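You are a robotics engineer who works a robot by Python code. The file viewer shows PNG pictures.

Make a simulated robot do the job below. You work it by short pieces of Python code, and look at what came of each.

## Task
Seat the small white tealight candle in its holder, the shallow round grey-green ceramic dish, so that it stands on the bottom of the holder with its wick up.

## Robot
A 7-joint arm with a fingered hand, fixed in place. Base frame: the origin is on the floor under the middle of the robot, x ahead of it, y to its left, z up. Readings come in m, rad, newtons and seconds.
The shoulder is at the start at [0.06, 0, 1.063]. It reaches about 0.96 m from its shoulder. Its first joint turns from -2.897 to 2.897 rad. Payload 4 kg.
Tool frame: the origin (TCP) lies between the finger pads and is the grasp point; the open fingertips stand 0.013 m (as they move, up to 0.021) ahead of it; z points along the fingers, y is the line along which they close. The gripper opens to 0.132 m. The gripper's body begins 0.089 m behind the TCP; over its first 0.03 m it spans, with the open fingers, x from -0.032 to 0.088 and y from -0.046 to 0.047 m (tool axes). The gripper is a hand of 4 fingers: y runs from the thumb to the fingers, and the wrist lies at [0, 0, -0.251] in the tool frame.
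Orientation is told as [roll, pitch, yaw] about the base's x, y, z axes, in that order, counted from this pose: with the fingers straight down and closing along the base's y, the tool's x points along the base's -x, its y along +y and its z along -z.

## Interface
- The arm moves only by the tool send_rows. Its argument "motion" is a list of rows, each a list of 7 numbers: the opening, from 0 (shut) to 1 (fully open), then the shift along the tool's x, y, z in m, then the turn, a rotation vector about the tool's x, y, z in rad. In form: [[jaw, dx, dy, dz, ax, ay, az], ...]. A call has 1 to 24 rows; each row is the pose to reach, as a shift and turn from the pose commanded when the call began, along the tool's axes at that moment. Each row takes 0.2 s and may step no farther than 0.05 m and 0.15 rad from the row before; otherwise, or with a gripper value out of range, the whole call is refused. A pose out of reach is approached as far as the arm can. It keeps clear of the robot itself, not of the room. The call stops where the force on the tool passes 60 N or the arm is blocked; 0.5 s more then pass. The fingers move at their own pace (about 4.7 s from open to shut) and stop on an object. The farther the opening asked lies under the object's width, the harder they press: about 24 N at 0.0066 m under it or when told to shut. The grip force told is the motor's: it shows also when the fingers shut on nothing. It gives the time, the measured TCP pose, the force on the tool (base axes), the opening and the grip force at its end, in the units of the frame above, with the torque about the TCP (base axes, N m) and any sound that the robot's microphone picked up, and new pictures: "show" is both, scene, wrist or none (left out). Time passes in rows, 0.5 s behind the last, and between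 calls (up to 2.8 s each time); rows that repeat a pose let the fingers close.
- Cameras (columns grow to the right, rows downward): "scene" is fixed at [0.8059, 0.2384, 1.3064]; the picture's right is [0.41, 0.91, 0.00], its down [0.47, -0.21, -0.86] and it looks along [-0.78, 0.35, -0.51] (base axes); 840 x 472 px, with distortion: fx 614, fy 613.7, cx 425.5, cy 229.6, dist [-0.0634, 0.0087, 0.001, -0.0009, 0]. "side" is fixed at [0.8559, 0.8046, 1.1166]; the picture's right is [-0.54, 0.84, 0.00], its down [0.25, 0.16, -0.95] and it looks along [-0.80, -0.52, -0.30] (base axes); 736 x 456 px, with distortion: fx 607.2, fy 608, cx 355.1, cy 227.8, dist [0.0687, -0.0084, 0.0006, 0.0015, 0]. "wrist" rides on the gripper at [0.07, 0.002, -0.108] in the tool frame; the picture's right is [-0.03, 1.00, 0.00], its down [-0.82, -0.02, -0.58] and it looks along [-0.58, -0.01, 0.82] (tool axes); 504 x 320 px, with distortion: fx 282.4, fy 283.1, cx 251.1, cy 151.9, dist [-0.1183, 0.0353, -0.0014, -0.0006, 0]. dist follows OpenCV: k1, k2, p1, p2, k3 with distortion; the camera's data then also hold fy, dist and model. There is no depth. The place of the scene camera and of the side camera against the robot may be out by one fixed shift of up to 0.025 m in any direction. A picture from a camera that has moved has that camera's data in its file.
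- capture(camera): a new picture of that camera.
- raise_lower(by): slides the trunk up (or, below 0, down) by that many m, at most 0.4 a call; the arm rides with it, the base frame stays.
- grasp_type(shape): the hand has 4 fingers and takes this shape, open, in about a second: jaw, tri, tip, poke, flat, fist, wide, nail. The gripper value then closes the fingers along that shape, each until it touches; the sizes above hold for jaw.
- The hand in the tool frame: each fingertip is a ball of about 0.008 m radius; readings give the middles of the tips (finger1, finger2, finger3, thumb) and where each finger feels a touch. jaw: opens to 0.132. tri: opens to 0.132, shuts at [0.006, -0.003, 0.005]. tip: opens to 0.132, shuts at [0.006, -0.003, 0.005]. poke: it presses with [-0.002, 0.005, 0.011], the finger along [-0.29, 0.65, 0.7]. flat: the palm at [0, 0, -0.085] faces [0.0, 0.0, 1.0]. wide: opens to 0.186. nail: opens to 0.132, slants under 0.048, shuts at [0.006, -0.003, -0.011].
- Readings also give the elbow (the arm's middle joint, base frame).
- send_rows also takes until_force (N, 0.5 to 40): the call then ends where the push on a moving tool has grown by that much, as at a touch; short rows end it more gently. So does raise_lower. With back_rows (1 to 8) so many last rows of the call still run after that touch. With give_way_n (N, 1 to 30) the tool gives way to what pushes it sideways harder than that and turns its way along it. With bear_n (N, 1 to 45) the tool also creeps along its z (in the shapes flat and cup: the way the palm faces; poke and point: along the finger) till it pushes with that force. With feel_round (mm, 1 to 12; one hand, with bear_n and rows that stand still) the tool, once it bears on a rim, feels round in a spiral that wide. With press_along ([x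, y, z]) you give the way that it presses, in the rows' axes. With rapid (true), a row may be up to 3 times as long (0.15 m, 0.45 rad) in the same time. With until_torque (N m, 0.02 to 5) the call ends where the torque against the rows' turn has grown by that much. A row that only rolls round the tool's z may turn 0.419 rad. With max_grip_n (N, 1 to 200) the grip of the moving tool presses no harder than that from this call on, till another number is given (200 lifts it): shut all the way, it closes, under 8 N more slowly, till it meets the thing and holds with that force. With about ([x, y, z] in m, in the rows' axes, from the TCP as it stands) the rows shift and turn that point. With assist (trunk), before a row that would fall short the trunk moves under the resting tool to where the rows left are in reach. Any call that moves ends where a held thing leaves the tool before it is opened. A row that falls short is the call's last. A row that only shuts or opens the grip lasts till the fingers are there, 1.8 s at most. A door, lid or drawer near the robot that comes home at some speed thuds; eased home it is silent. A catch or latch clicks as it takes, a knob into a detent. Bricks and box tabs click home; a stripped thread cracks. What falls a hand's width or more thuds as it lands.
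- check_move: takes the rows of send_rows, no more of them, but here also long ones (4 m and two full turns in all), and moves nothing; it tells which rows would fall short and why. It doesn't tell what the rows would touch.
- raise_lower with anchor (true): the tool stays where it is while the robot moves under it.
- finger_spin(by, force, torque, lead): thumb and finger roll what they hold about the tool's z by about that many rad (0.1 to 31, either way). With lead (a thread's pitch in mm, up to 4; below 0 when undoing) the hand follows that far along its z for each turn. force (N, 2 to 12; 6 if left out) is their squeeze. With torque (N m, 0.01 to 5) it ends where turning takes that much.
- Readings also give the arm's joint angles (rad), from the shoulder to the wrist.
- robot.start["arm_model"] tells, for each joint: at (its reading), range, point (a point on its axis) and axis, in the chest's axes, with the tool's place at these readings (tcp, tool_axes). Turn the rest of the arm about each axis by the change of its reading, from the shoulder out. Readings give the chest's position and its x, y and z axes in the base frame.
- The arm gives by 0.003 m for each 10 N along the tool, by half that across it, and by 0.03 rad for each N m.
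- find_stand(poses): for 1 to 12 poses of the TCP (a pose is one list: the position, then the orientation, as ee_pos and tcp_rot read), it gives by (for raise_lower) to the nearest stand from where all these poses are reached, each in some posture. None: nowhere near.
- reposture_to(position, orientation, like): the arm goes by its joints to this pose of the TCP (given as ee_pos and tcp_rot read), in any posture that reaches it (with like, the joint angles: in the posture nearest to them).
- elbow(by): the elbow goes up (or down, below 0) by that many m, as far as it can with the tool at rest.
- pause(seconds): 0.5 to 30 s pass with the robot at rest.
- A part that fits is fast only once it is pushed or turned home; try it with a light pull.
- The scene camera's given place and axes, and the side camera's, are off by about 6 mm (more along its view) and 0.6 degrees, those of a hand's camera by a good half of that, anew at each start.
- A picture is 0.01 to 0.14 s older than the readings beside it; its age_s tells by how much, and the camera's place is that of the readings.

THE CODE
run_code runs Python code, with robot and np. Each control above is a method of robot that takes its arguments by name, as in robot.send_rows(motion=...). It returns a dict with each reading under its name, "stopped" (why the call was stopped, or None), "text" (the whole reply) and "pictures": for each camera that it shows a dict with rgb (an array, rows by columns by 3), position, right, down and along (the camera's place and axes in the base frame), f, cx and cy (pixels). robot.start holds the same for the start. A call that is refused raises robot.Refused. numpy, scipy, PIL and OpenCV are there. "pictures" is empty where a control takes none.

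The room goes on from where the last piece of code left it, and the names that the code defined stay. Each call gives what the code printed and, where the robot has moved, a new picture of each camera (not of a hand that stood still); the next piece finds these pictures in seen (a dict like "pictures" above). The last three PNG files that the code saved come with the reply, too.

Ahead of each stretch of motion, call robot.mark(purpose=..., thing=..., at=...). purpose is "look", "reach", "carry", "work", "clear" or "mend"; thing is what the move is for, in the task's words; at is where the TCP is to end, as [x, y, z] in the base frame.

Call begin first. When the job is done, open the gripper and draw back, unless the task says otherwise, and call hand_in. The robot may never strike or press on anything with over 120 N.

Request:
begin()

```text
The code runs in /workdir/runs/start0.
time_s: 0.0
ee_pos: [0.4342, 0.318, 1.0724]
tcp_rot: [0.001, 0.001, 0.0]
force: [-0.2, 0.8, -0.5]
ft_torque: [-0.02, -0.04, 0.01]
gripper_width: 0.1318
finger_force: 0.0
shape: jaw
fingertips: [[0.018, 0.074, 0.0051], [-0.0181, 0.074, 0.0053], [-0.0182, -0.0736, 0.0043], [0.0174, -0.0735, 0.005]]
joint angles: [-0.721, 0.363, -0.023, 1.536, 0.009, 1.243, -0.874]
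elbow: [0.1847, 0.1094, 1.3962]
trunk travel left (down, up): [-0.508, 0.082]
chest position: [0.0008, 0.0001, 1.0618]
chest axes: [[1.0, 0.0, -0.0002], [0.0, 1.0, -0.0001], [0.0002, 0.0001, 1.0]]
at 0 s; pictures: scene, wrist, side
```

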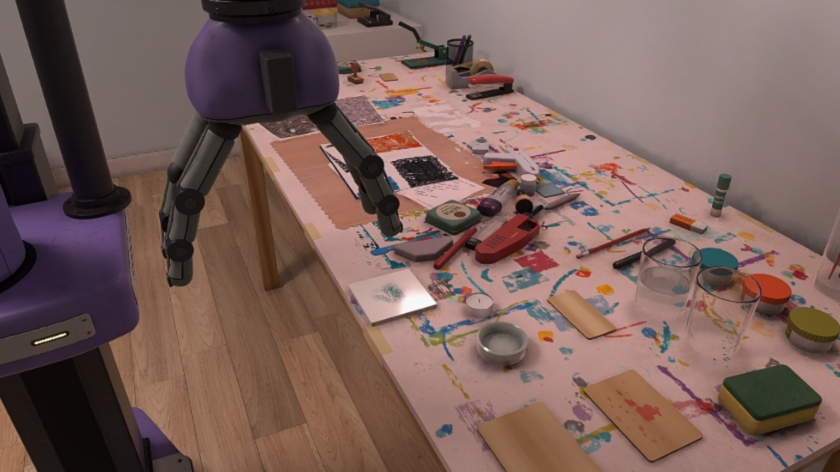

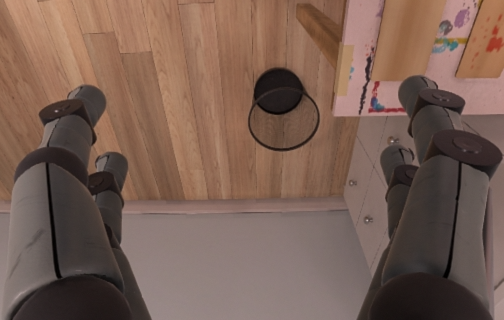

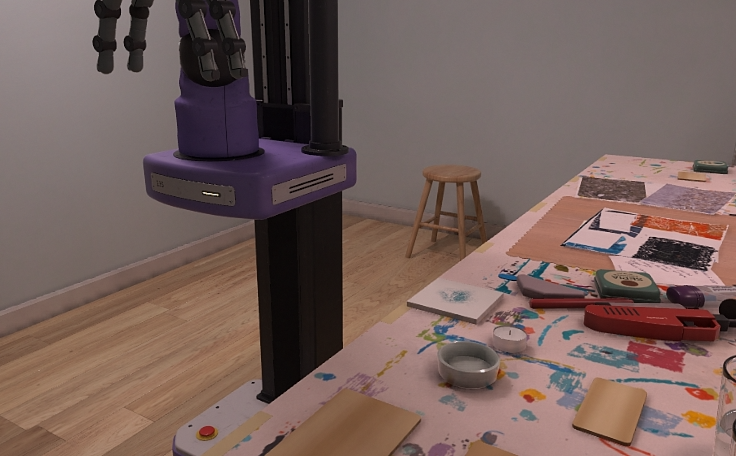

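```python
import numpy as np, cv2
from PIL import Image
S=robot.start
print(S.keys())
for k,v in S['pictures'].items():
    print(k,{a:b for a,b in v.items() if a!='rgb'})
print(S['arm_model'])
def crop(p,box,s,name):
    im=Image.fromarray(p['rgb']).crop(box); im=im.resize((im.width*s,im.height*s),Image.BICUBIC); im.save(name)
crop(S['pictures']['scene'],(440,275,560,385),8,'a.png')
crop(S['pictures']['side'],(420,305,550,405),8,'b.png')
```

```text
dict_keys(['stopped', 'text', 'time_s', 'ee_pos', 'tcp_rot', 'force', 'ft_torque', 'gripper_width', 'finger_force', 'shape', 'fingertips', 'joint angles', 'elbow', 'trunk travel left (down, up)', 'chest position', 'chest axes', 'pictures', 'arm_model'])
scene {'position': array([0.8059, 0.2384, 1.3064]), 'right': array([0.4094, 0.9124, 0.    ]), 'down': array([ 0.4666, -0.2094, -0.8593]), 'along': array([-0.784 ,  0.3518, -0.5114]), 'f': 614.0, 'cx': 425.5, 'cy': 229.6, 'fy': 613.7, 'dist': array([-0.0634,  0.0087,  0.001 , -0.0009,  0.    ]), 'model': 'radial', 'age_s': 0.116}
wrist {'position': array([0.3641, 0.3206, 1.1801]), 'right': array([0.025 , 0.9997, 0.0016]), 'down': array([ 0.8163, -0.0214,  0.5772]), 'along': array([ 0.5771, -0.0132, -0.8166]), 'f': 282.4, 'cx': 251.1, 'cy': 151.9, 'fy': 283.1, 'dist': array([-0.1183,  0.0353, -0.0014, -0.0006,  0.    ]), 'model': 'radial', 'age_s': 0.124}
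side {'position': array([0.8559, 0.8046, 1.1166]), 'right': array([-0.5435,  0.8394,  0.    ]), 'down': array([ 0.2515,  0.1629, -0.9541]), 'along': array([-0.8008, -0.5185, -0.2996]), 'f': 607.2, 'cx': 355.1, 'cy': 227.8, 'fy': 608.0, 'dist': array([ 0.0687, -0.0084,  0.0006,  0.0015,  0.    ]), 'model': 'radial', 'age_s': 0.128}
{'at': [-0.72065, 0.36233, -0.02251, 1.53589, 0.00838, 1.24337, -0.87371], 'range': [[-2.86234, 2.86234], [-1.46608, 2.05949], [-2.56563, 2.56563], [0.03491, 2.56563], [-2.86234, 2.86234], [-2.00713, 2.00713], [-3.00197, 3.00197]], 'point': [[0.0599, -0.0001, -0.1654], [0.0598, -0.0001, 0.0002], [0.0894, 0.0258, 0.1039], [0.1851, 0.1088, 0.3326], [0.271, 0.181, 0.3341], [0.4341, 0.3176, 0.2619], [0.4341, 0.3176, 0.1919]], 'axis': [[0.0002, 0.0001, -1.0], [-0.6598, 0.7514, 0.0], [0.2662, 0.2338, 0.9351], [-0.6438, 0.7651, -0.008], [0.7262, 0.6077, -0.3214], [-0.6418, 0.7669, -0.0001], [0.0002, 0.0001, -1.0]], 'slides': [False, False, False, False, False, False, False], 'tcp': [0.4342, 0.3176, 0.0106], 'tool_axes': [[-1.0, 0.0002, -0.0002], [0.0002, 1.0, 0.0001], [0.0002, 0.0001, -1.0]]}
at 0 s; pictures: a.png, b.png
```

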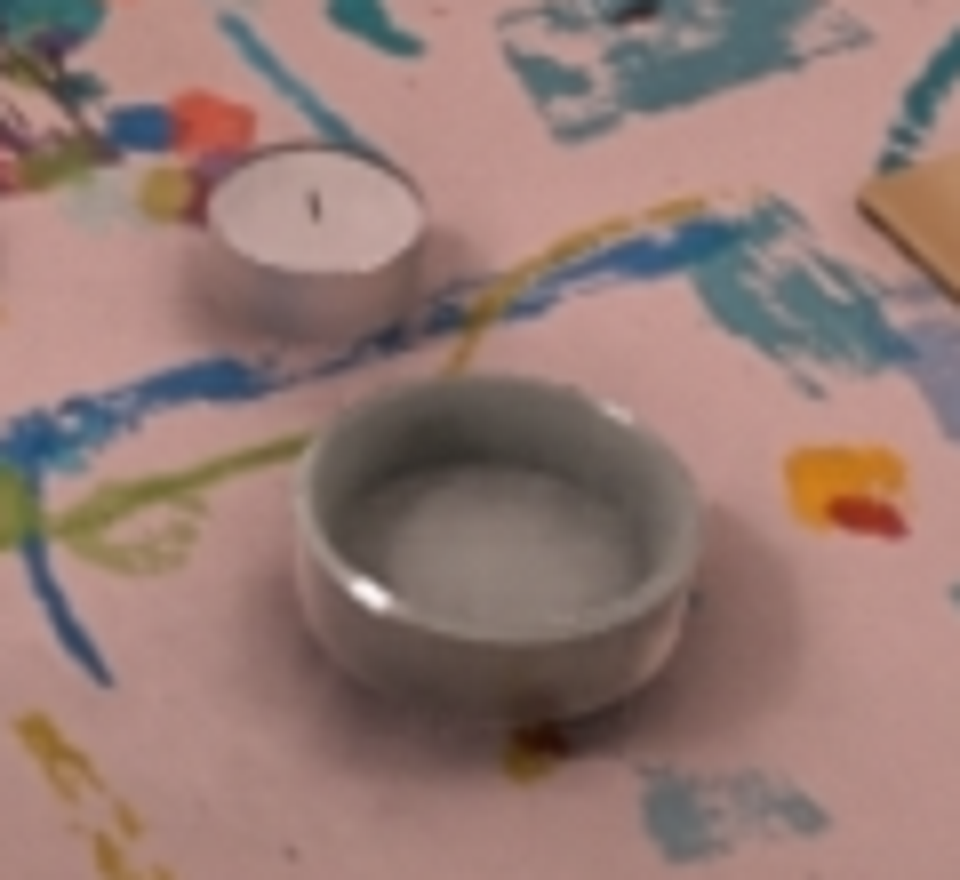

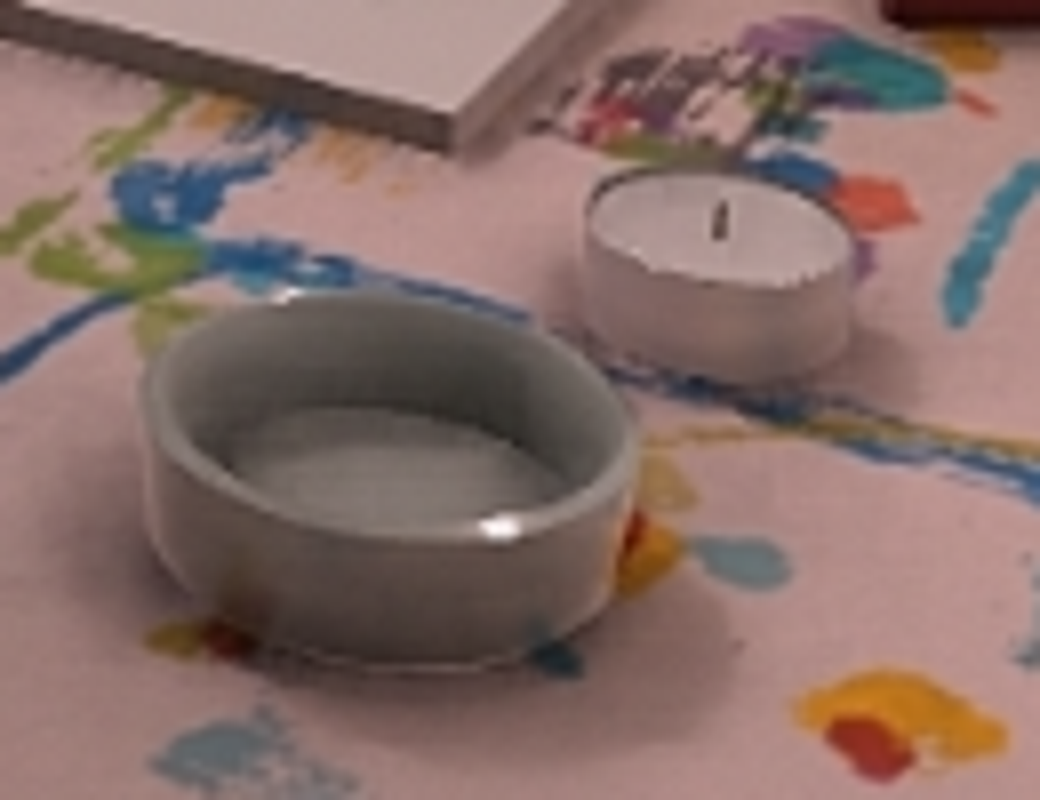

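```python
from scipy.spatial.transform import Rotation as Rot
from scipy.optimize import least_squares
def Kof(p): return np.array([[p['f'],0,p['cx']],[0,p['fy'],p['cy']],[0,0,1]])
def Rof(p): return np.array([p['right'],p['down'],p['along']])
def ray(p,uv):
    n=cv2.undistortPointsIter(np.array([[uv]],float),Kof(p),np.array(p['dist']),None,None,(3,100,1e-9))[0,0]
    d=Rof(p).T@np.array([n[0],n[1],1]); return np.array(p['position']),d/np.linalg.norm(d)
def proj(p,X):
    X=np.atleast_2d(X).astype(float)
    c=(X-p['position'])@Rof(p).T
    return cv2.projectPoints(c,np.zeros(3),np.zeros(3),Kof(p),np.array(p['dist']))[0][:,0]
def tri(*obs):
    A=np.zeros((3,3));b=np.zeros(3);rs=[]
    for p,uv in obs:
        o,d=ray(p,uv);M=np.eye(3)-np.outer(d,d);A+=M;b+=M@o;rs.append((o,M))
    X=np.linalg.solve(A,b);return X,[round(float(np.linalg.norm(M@(X-o))),4) for o,M in rs]
def onz(p,uv,z):
    o,d=ray(p,uv);return o+d*(z-o[2])/d[2]
sc=S['pictures']['scene'];sd=S['pictures']['side'];wr=S['pictures']['wrist']
A=lambda x,y:(440+x/8-.5,275+y/8-.5)
B=lambda x,y:(420+x/8-.5,305+y/8-.5)
np.set_printoptions(precision=4,suppress=True)
for n,a,b in [('wick base',(316,222),(719,240)),('wick top',(315,190),(723,202)),('candle top c',(315,210),(720,227)),('dish rim c',(499,507),(392,416)),('red blot',(868,515),(868,747)),('small red',(545,742),(228,640)),('orange',(212,122),(875,203)),('greyblue',(720,815),(235,765))]:
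    print(n,*tri((sc,A(*a)),(sd,B(*b))))
crop(sc,(140,150,440,310),4,'a.png')
crop(sd,(70,0,270,110),6,'b.png')
```

```text
wick base [0.1946 0.5972 0.769 ] [0.0029, 0.0029]
wick top [0.1936 0.5972 0.7752] [0.0026, 0.0026]
candle top c [0.1941 0.5971 0.7711] [0.0027, 0.0027]
dish rim c [0.2841 0.5821 0.7772] [0.0022, 0.0022]
red blot [0.291  0.6522 0.7549] [0.0016, 0.0016]
small red [0.3164 0.5734 0.7562] [0.0019, 0.0019]
orange [0.141  0.6046 0.7539] [0.0036, 0.0036]
greyblue [0.3452 0.5878 0.7587] [0.0011, 0.0011]
at 0 s; pictures: a.png, b.png
```

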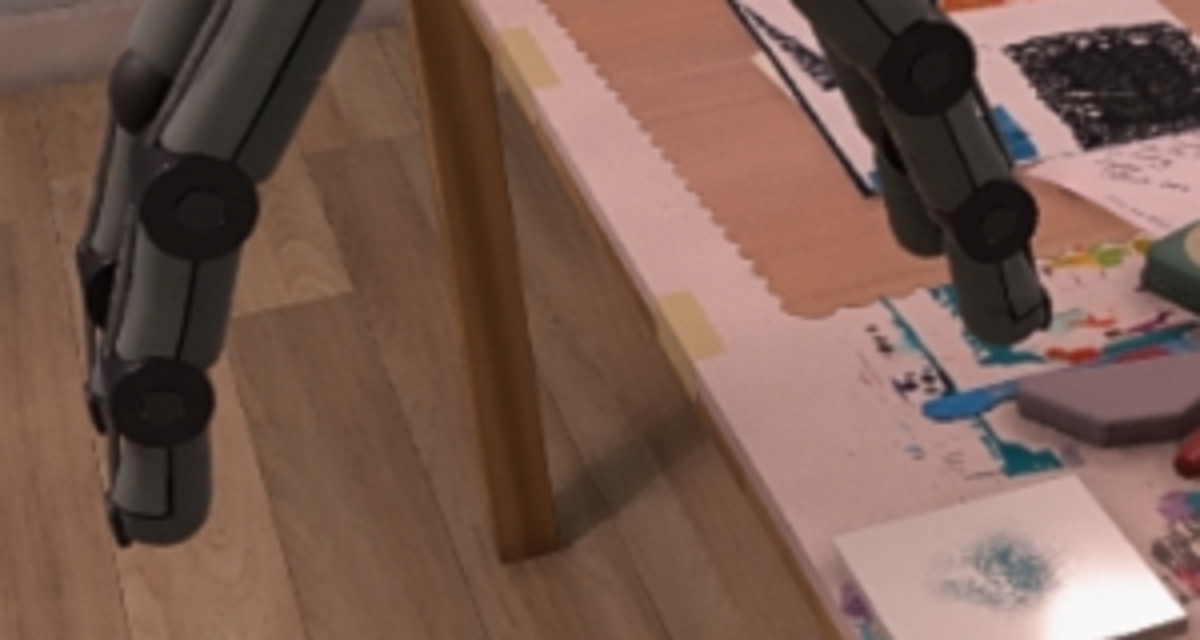

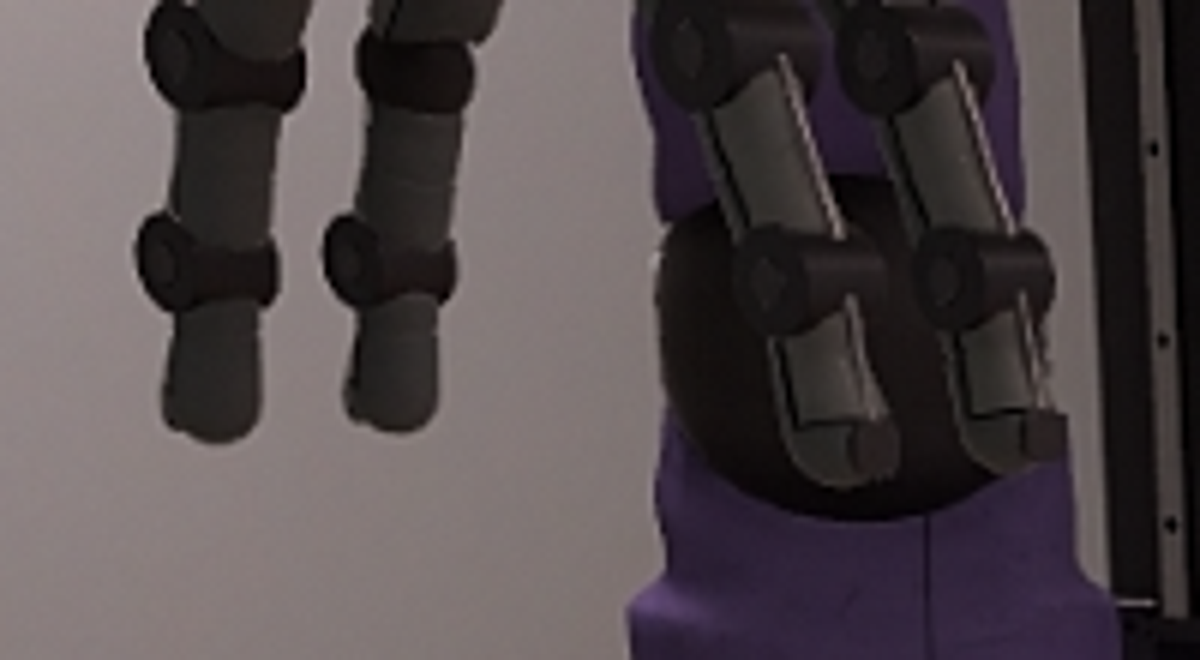

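```python
R0=np.diag([-1.,1,-1])
def Rtool(rpy): return Rot.from_euler('xyz',rpy).as_matrix()@R0
def tipsW(r): return np.array(r['ee_pos'])+np.array(r['fingertips'])@Rtool(r['tcp_rot']).T
T=tipsW(S);print(T)
print((proj(sc,T)+.5-[140,150])*4)
print((proj(sd,T)+.5-[70,0])*6)
print(proj(wr,T))
A2=lambda x,y:(140+x/4-.5,150+y/4-.5)
B2=lambda x,y:(70+x/6-.5,y/6-.5)
print('f3',*tri((sc,A2(162,500)),(sd,B2(213,396))),T[2])
print('f2',*tri((sc,A2(1002,303)),(sd,B2(838,432))),T[1])
# sizes
for n,p,a,b,z in [('candle sc',sc,A(204,210),A(427,210),.771),('candle sd',sd,B(583,222),B(858,238),.771),('dish out sc',sc,A(296,495),A(703,520),.777),('dish out sd',sd,B(143,395),B(642,440),.777),('dish in sc',sc,A(315,495),A(683,520),.777),('dish in sd',sd,B(165,395),B(618,437),.777)]:
    print(n,np.linalg.norm(onz(p,a,z)-onz(p,b,z)))
for n,uv in [('tile1',(349,285)),('tile2',(408,268)),('tile3',(437,303)),('tile4',(373,324)),('red1',(478,262)),('red2',(492,263)),('wood1',(547,301)),('wood2',(574,289)),('wood3',(587,339)),('pen',(437,268)),('glass1',(663,305)),('glass2',(715,345))]:
    print(n,onz(sc,uv,.757))
```

```text
[[0.4162 0.392  1.0674]
 [0.4523 0.392  1.0672]
 [0.4524 0.2444 1.068 ]
 [0.4168 0.2445 1.0673]]
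[[1045.1314  276.4801]
 [1119.003   365.9971]
 [ 297.4325  555.4877]
 [ 271.0666  448.8685]]
[[1037.3257  544.0467]
 [ 871.0939  561.944 ]
 [ 240.7568  509.2732]
 [ 416.7524  501.8552]]
[[412.9981  97.8677]
 [392.4965 161.9809]
 [109.3704 169.0467]
 [ 86.5401 106.7645]]
f3 [0.4448 0.2269 1.0832] [0.0032, 0.0032] [0.4524 0.2444 1.068 ]
f2 [0.4416 0.3739 1.0825] [0.0028, 0.0028] [0.4523 0.392  1.0672]
candle sc 0.03987050173545526
candle sd 0.04059666594798832
dish out sc 0.06610509770153038
dish out sd 0.06778168060105258
dish in sc 0.05976859734199349
dish in sd 0.06157130647191108
tile1 [0.0664 0.4428 0.757 ]
tile2 [0.0608 0.5424 0.757 ]
tile3 [0.1615 0.546  0.757 ]
tile4 [0.1682 0.4445 0.757 ]
red1 [0.0912 0.6517 0.757 ]
red2 [0.103  0.6708 0.757 ]
wood1 [0.2237 0.6952 0.757 ]
wood2 [0.2156 0.7493 0.757 ]
wood3 [0.3173 0.6973 0.757 ]
pen [0.0796 0.5843 0.757 ]
glass1 [0.3028 0.8454 0.757 ]
glass2 [0.4005 0.848  0.757 ]
at 0 s; pictures: none, as the robot has not moved
```

```python
cmd={'p':np.array(S['ee_pos'],float),'R':Rtool([0,0,0]),'j':1.0}
log=[]
def rows_to(p,j=None,n=8,R=None,hold=0):
    p=np.array(p,float);j=cmd['j'] if j is None else j;R=cmd['R'] if R is None else R
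    d=cmd['R'].T@(p-cmd['p']);rv=Rot.from_matrix(cmd['R'].T@R).as_rotvec();rows=[]
    for i in range(1,n+1):
        t=i/n;s=t*t*(3-2*t)
        rows.append([float(cmd['j']+(j-cmd['j'])*t),*map(float,d*s),*map(float,rv*s)])
    return rows+[rows[-1]]*hold,(p,R,j)
def go(p,j=None,n=8,R=None,hold=0,**kw):
    rows,(p,R,j)=rows_to(p,j,n,R,hold)
    r=robot.send_rows(motion=rows,**kw)
    cmd.update(p=p,R=R,j=j)
    if r['stopped']: cmd['p']=np.array(r['ee_pos'],float)
    log.append(r);print(r['text']);return r
tgt=[0.203,0.615,0.825]
rows,_=rows_to(tgt,0.45,16)
c=robot.check_move(motion=rows);print(c['text'])
```

```text
every row is in reach
fingertips at the last pose, as now bent (base frame): [[0.185, 0.689, 0.821], [0.221, 0.689, 0.821], [0.221, 0.541, 0.821], [0.185, 0.541, 0.821]]
at 0 s; pictures: scene, wrist, side
```

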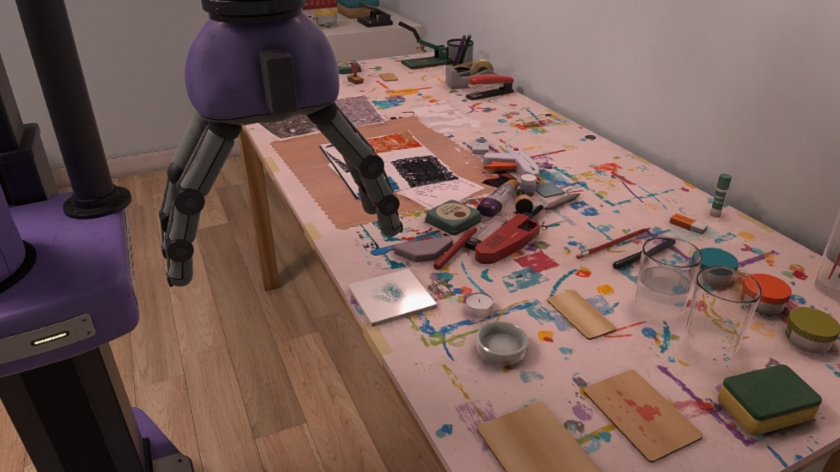

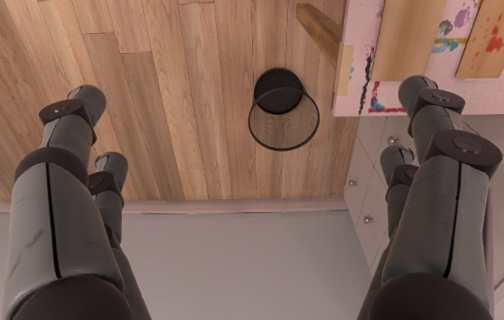

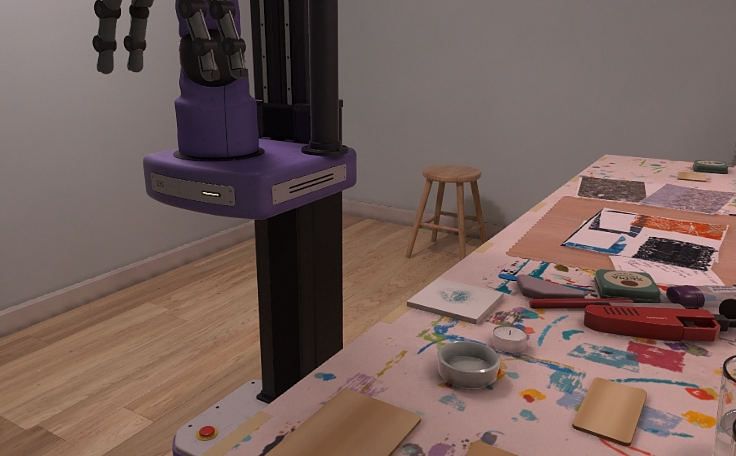

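```python
tgt=[0.203,0.615,0.812]
robot.mark(purpose='reach',thing='small white tealight candle',at=[0.203,0.615,0.76])
r1=go(tgt,0.40,17,show='both')
P1={k:robot.capture(camera=k)['pictures'][k] for k in ['scene','side','wrist']}
crop(P1['wrist'],(150,30,350,220),5,'a.png')
crop(P1['side'],(420,240,590,400),6,'b.png')
crop(P1['scene'],(420,220,560,380),6,'c.png')
T=tipsW(r1);print(T)
```

```text
time_s: 3.9
ee_pos: [0.204, 0.6135, 0.8127]
tcp_rot: [0.001, 0.001, 0.0]
force: [-0.3, -0.2, -0.1]
ft_torque: [-0.02, 0.02, 0.0]
gripper_width: 0.0463
finger_force: 0.0
shape: jaw
fingertips: [[0.0182, 0.0292, 0.0043], [-0.0185, 0.0292, 0.0048], [-0.0177, -0.0294, 0.0051], [0.0179, -0.0308, 0.0053]]
joint angles: [-1.307, 1.037, 0.066, 1.131, -0.068, 0.976, -0.19]
elbow: [0.1447, 0.3277, 1.2207]
joints allow a turn about the tool's z of: [3.665, -3.142]
trunk travel left (down, up): [-0.508, 0.082]
chest position: [0.0007, 0.0002, 1.0618]
chest axes: [[1.0, 0.0, -0.0001], [0.0, 1.0, -0.0001], [0.0001, 0.0001, 1.0]]
[[0.1858 0.6427 0.8084]
 [0.2225 0.6427 0.8079]
 [0.2217 0.5841 0.8076]
 [0.1861 0.5827 0.8074]]
at 4 s; pictures: scene, wrist, side, a.png, b.png, c.png
```

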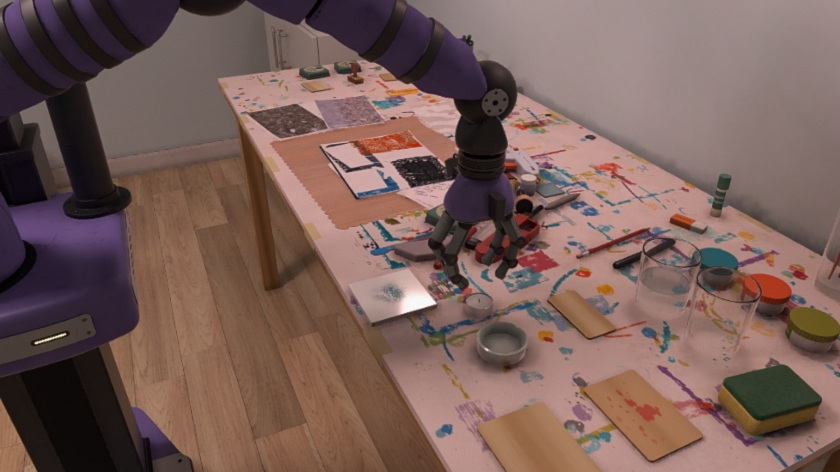

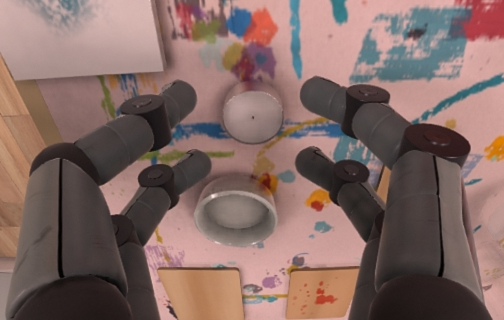

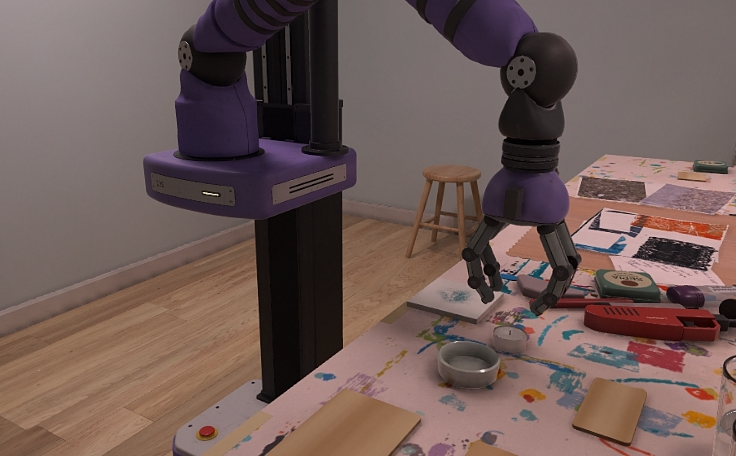

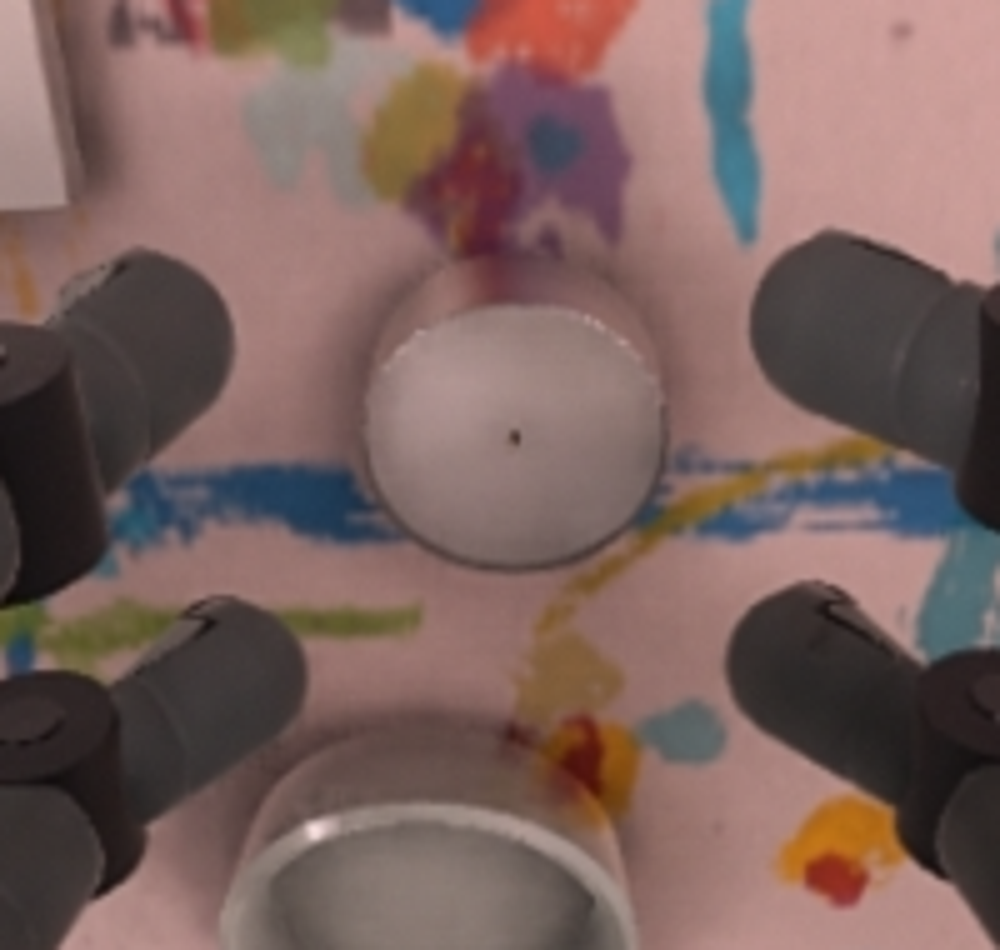

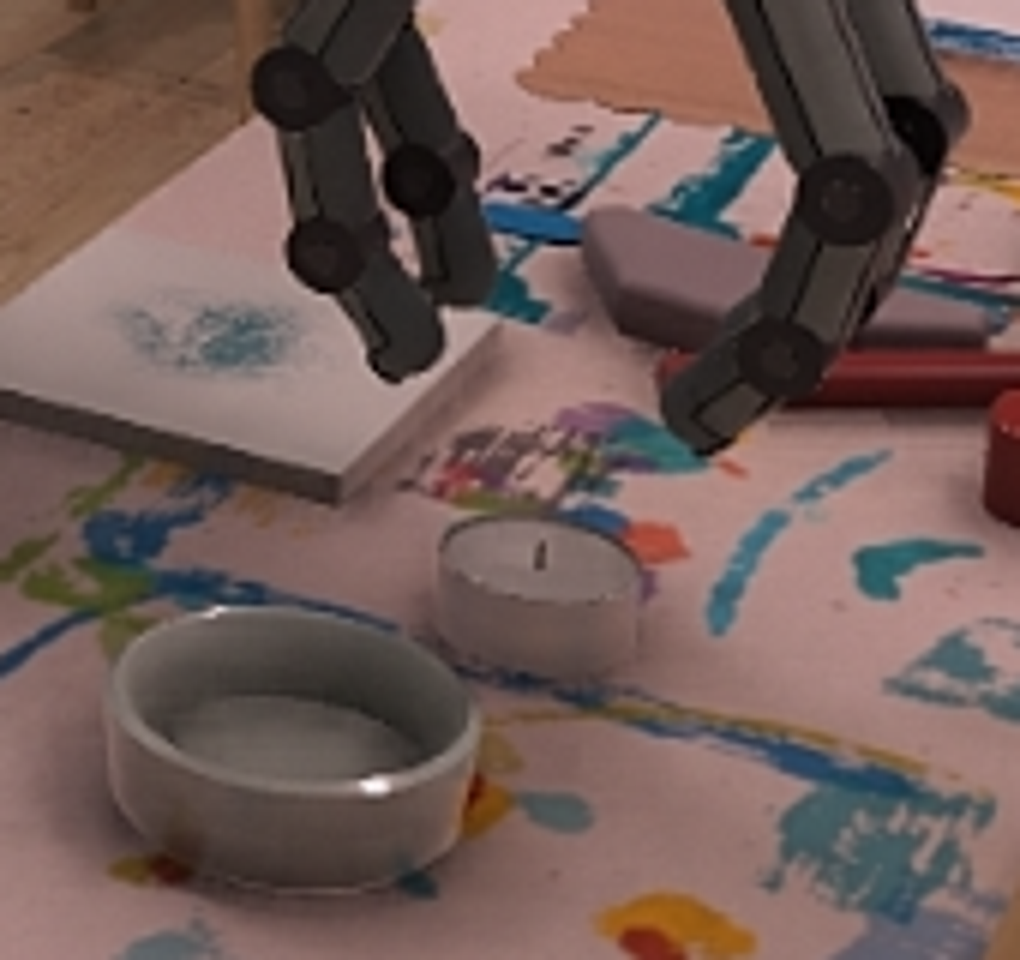

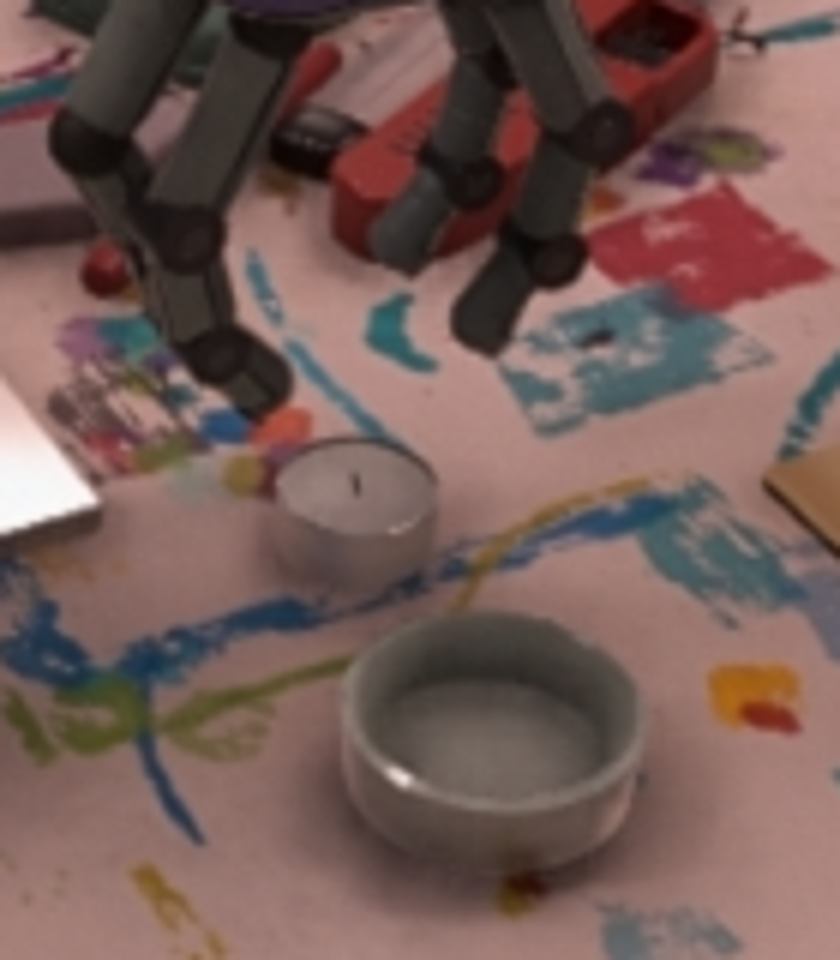

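```python
W=lambda x,y:(150+x/5-.5,30+y/5-.5)
SD=lambda x,y:(420+x/6-.5,240+y/6-.5)
SC=lambda x,y:(420+x/6-.5,220+y/6-.5)
T0=tipsW(S);T1=tipsW(r1)
w1=P1['wrist']
print((proj(w1,T1)+.5-[150,30])*5)
ctrl=[('w',w1,T1[0],W(839,324),1),('w',w1,T1[1],W(803,663),1),('w',w1,T1[2],W(229,675),1),('w',w1,T1[3],W(146,342),1),
('sd',sd,T1[2],SD(403,339),.6),('sd',sd,T1[1],SD(703,407),.6),('sd',sd,T1[3],SD(459,268),1),
('sc',sc,T1[0],SC(403,238),.6),('sc',sc,T1[1],SC(484,319),.6),('sc',sc,T1[2],SC(259,381),.6),
('sc',sc,T0[2],A2(162,500),1.5),('sc',sc,T0[1],A2(1002,303),1.5),
('sd',sd,T0[2],B2(213,396),1),('sd',sd,T0[1],B2(838,432),1),('sd',sd,T0[3],B2(394,389),1),('sd',sd,T0[0],B2(1010,422),1)]
feat=[ # name, on table, obs
('red blot',1,[('sc',sc,A(868,515)),('sd',sd,B(868,747)),('w',w1,W(836,878))]),
('bluegrey blot',1,[('sd',sd,B(745,560)),('w',w1,W(686,731))]),
('cyan end',1,[('sd',sd,B(958,326)),('w',w1,W(747,243))]),
('olive',1,[('sc',sc,A(168,193)),('w',w1,W(415,135))]),
('speck',1,[('sd',sd,B(738,645)),('w',w1,W(717,827))]),
('wick base',0,[('sc',sc,A(316,222)),('sd',sd,B(719,240)),('w',w1,W(515,432))]),
('tile corner',0,[('sc',sc,SC(100,505)),('sd',sd,B(452,117)),('w',w1,W(66,204))]),
]
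def adj(p,x):
    q=dict(p);R=Rot.from_rotvec(x[3:6]).as_matrix()
    q['position']=p['position']+x[:3]
    for k in('right','down','along'):q[k]=R@p[k]
    return q
def BA(ctrl,feat):
    X0=[tri(*[(p,uv) for _,p,uv in o])[0] for _,_,o in feat]
    def un(x): return {'sc':x[0:6],'sd':x[6:12],'w':x[12:18]},x[18:21],x[21],x[22:].reshape(-1,3)
    def res(x):
        c,sh,h,X=un(x);r=[]
        for k in('sc','sd'): r+=list((c[k][:3]-sh)/.005)+list(c[k][3:]/.008)
        r+=list(c['w'][:3]/.003)+list(c['w'][3:]/.005)+list(sh/.02)
        for k,p,P,uv,s in ctrl: r+=list((proj(adj(p,c[k]),P)[0]-uv)/s)
        for (n,t,o),P in zip(feat,X):
            for k,p,uv in o: r+=list((proj(adj(p,c[k]),P)[0]-uv)/(.8 if k=='w' else .4))
            if t:r.append((P[2]-h)/.0003)
        return np.array(r)
    s=least_squares(res,np.r_[np.zeros(21),.74,np.ravel(X0)],loss='soft_l1',x_scale=.01)
    c,sh,h,X=un(s.x);cov=np.linalg.inv(s.jac.T@s.jac)
    print(c,'h',h,'+-',cov[21,21]**.5);print(np.round(s.fun,1))
    for f,P in zip(feat,X):print(f[0],P)
    return c,h
cc,h=BA(ctrl,feat)
crop(w1,(180,160,300,260),8,'a.png')
crop(w1,(210,70,300,160),10,'b.png')
```

```text
[[812.8995 345.5304]
 [777.2039 678.2503]
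 [200.7996 681.3586]
 [125.3304 360.347 ]]
{'sc': array([ 0.0065,  0.012 , -0.0129,  0.0021, -0.0001, -0.0173]), 'sd': array([ 0.0035,  0.0086, -0.0162,  0.002 , -0.0027,  0.0005]), 'w': array([ 0.0014, -0.0022,  0.0005, -0.0003,  0.0002, -0.0034])} h 0.7505128497285569 +- 0.0005070026738579859
[ 0.3  0.4  0.2  0.3 -0.  -2.2 -0.3 -0.3 -0.4  0.3 -0.3  0.1  0.5 -0.7
  0.2 -0.1  0.  -0.7  0.2  0.5 -0.7  0.4  0.6 -0.1  0.  -1.  -1.4  0.9
  0.3 -0.  -1.  -0.1 -0.1  0.4  1.2  0.1 -0.  -0.3  0.1 -0.4  0.1 -0.4
 -0.5  0.5  0.5  0.3 -0.4  0.4  0.3 -0.4  0.4 -0.4 -0.1 -0.1  0.1  0.1
 -0.1 -0.1  0.2 -0.1 -0.  -0.1  0.1  0.1 -0.1 -0.1  0.2  0.1 -0.1  0.1
  0.3 -0.1 -0.2 -0.1 -0.  -0.1  0.   0.2 -0.1  0.   0.  -0.5  0.1  0.4
 -0.4  0.1  0.2  0.3  0.1 -0.2 -0.2 -0.1]
red blot [0.3138 0.6668 0.7505]
bluegrey blot [0.2797 0.6393 0.7505]
cyan end [0.2    0.6437 0.7506]
olive [0.1854 0.6027 0.7505]
speck [0.3005 0.6455 0.7505]
wick base [0.219  0.6137 0.7639]
tile corner [0.1897 0.5609 0.7577]
at 4 s; pictures: a.png, b.png
```

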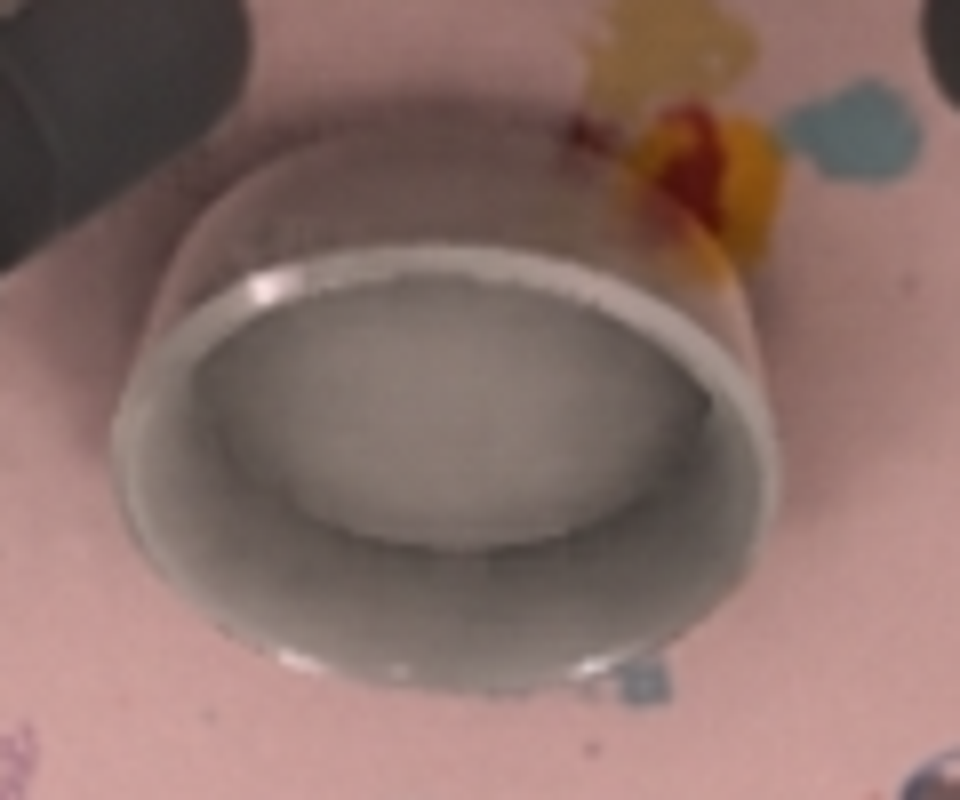

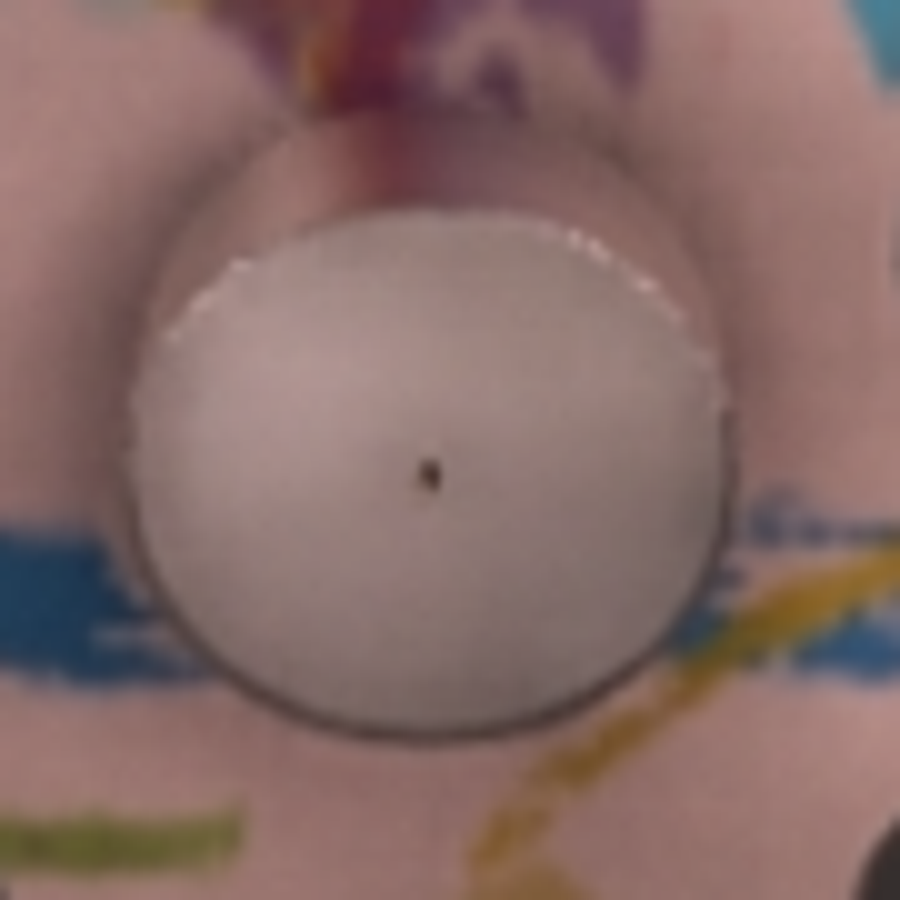

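```python
scA,sdA,wA=adj(sc,cc['sc']),adj(sd,cc['sd']),adj(w1,cc['w'])
Wd=lambda x,y:(180+x/8-.5,160+y/8-.5)
Wc=lambda x,y:(210+x/10-.5,70+y/10-.5)
def fitc(obs,x0,fix=None):
    def res(x):
        r=[np.linalg.norm(onz(p,uv,x[2])[:2]-x[:2])-x[3] for p,uv in obs]
        if fix is not None: r+=list((x[:2]-fix[:2])*10)
        return np.array(r)*1000
    s=least_squares(res,x0,x_scale=.01);print(s.x,np.round(s.fun,1));return s.x
cand=fitc([(wA,Wc(*q)) for q in [(430,208),(580,237),(645,285),(738,470),(660,660),(430,745),(200,655),(126,470),(170,338),(240,265)]]+[(sdA,B(*q)) for q in [(583,222),(858,240),(700,166),(740,289)]]+[(scA,A(*q)) for q in [(204,208),(427,214),(315,146),(315,274)]],[.219,.614,.765,.019])
rimo=fitc([(wA,Wd(*q)) for q in [(440,243),(112,450),(780,480),(450,694),(200,315),(680,320),(200,610),(700,615)]]+[(sdA,B(*q)) for q in [(143,395),(642,440),(370,287),(410,546)]]+[(scA,A(*q)) for q in [(296,495),(703,520),(490,371),(510,645)]],[.305,.6,.772,.032])
rimi=fitc([(wA,Wd(*q)) for q in [(440,273),(138,450),(752,480),(220,335),(660,340)]]+[(sdA,B(*q)) for q in [(165,395),(618,437),(410,531)]]+[(scA,A(*q)) for q in [(315,495),(683,520),(510,632)]],[.305,.6,.772,.03])
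flo=fitc([(wA,Wd(*q)) for q in [(450,548),(330,525),(570,528),(250,475),(680,450)]]+[(sdA,B(*q)) for q in [(360,407),(480,430),(560,480),(260,418)]]+[(scA,A(*q)) for q in [(490,463),(400,477),(580,485)]],[.305,.6,.755,.028],fix=rimo)
bot=fitc([(wA,Wc(*q)) for q in [(430,103),(300,130),(580,140)]]+[(sdA,B(*q)) for q in [(730,384)]]+[(scA,A(*q)) for q in [(315,346)]],[.219,.614,.75,.019],fix=cand)
```

```text
[0.2195 0.6138 0.7667 0.019 ] [-0.3  0.1 -0.2  0.1  0.2 -0.3 -0.2 -0.3 -0.3 -0.2  0.7  0.3  0.2  0.2
  1.1  0.  -0.3 -0.7]
[0.306  0.5981 0.7724 0.0329] [-0.  -0.1 -0.3  0.1 -0.6 -0.7 -0.4 -0.8 -0.7  0.1  1.3  1.4 -0.1 -0.4
  0.5  0.6]
[0.3065 0.5981 0.7722 0.0297] [-0.2  0.7  0.3 -0.2 -0.4 -0.7  0.5  0.3  0.2 -0.6  0.1]
[0.306  0.5981 0.7581 0.0263] [-0.1  0.2 -0.6  0.2 -0.5 -0.3 -0.  -0.1 -0.2  0.5  0.4  0.5 -0.1 -0. ]
[0.2195 0.6138 0.7516 0.0194] [-0.  -0.   0.1  0.  -0.1 -0.   0. ]
at 4 s; pictures: none, as the robot has not moved
```

```python
def ss(t): t=np.clip(t,0,1);return t*t*(3-2*t)
def path(pts,js=None,**kw):
    js=[cmd['j']]*len(pts) if js is None else js
    rows=[[float(j),*map(float,cmd['R'].T@(np.array(p)-cmd['p'])),0,0,0] for p,j in zip(pts,js)]
    r=robot.send_rows(motion=rows,**kw)
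    cmd.update(p=np.array(pts[-1],float),j=js[-1])
    if r['stopped']: cmd['p']=np.array(r['ee_pos'],float)
    log.append(r);print(r['text']);return r
g=np.array([0.2195,0.6142,0.7678]);p0=cmd['p'].copy()
robot.mark(purpose='reach',thing='small white tealight candle',at=list(map(float,g)))
n=8
pts=[np.r_[p0[:2]+(g-p0)[:2]*ss(i/n/.6),p0[2]+(g-p0)[2]*ss(i/n)] for i in range(1,n+1)]
r2=path(pts)
def grab(): return {k:robot.capture(camera=k)['pictures'][k] for k in ['scene','side','wrist']}
P2=grab()
crop(P2['wrist'],(150,50,350,240),5,'a.png')
crop(P2['side'],(440,280,580,400),7,'b.png')
crop(P2['scene'],(420,250,550,380),7,'c.png')
print(tipsW(r2))
```

```text
time_s: 5.8
ee_pos: [0.2196, 0.6155, 0.7679]
tcp_rot: [0.001, 0.001, 0.0]
force: [-0.2, -0.4, 0.5]
ft_torque: [0.02, -0.02, 0.0]
gripper_width: 0.0525
finger_force: 0.1
shape: jaw
fingertips: [[0.0181, 0.0339, 0.0051], [-0.018, 0.0342, 0.0053], [-0.018, -0.0335, 0.0049], [0.0182, -0.034, 0.0052]]
joint angles: [-1.295, 1.121, 0.042, 1.1, -0.047, 0.922, -0.229]
elbow: [0.154, 0.3375, 1.1869]
joints allow a turn about the tool's z of: [3.665, -3.142]
trunk travel left (down, up): [-0.508, 0.082]
chest position: [0.0007, 0.0002, 1.0618]
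chest axes: [[1.0, 0.0, -0.0001], [0.0, 1.0, -0.0002], [0.0001, 0.0002, 1.0]]
[[0.2015 0.6494 0.7629]
 [0.2376 0.6497 0.7626]
 [0.2376 0.582  0.7629]
 [0.2014 0.5815 0.7627]]
at 6 s; pictures: scene, wrist, side, a.png, b.png, c.png
```

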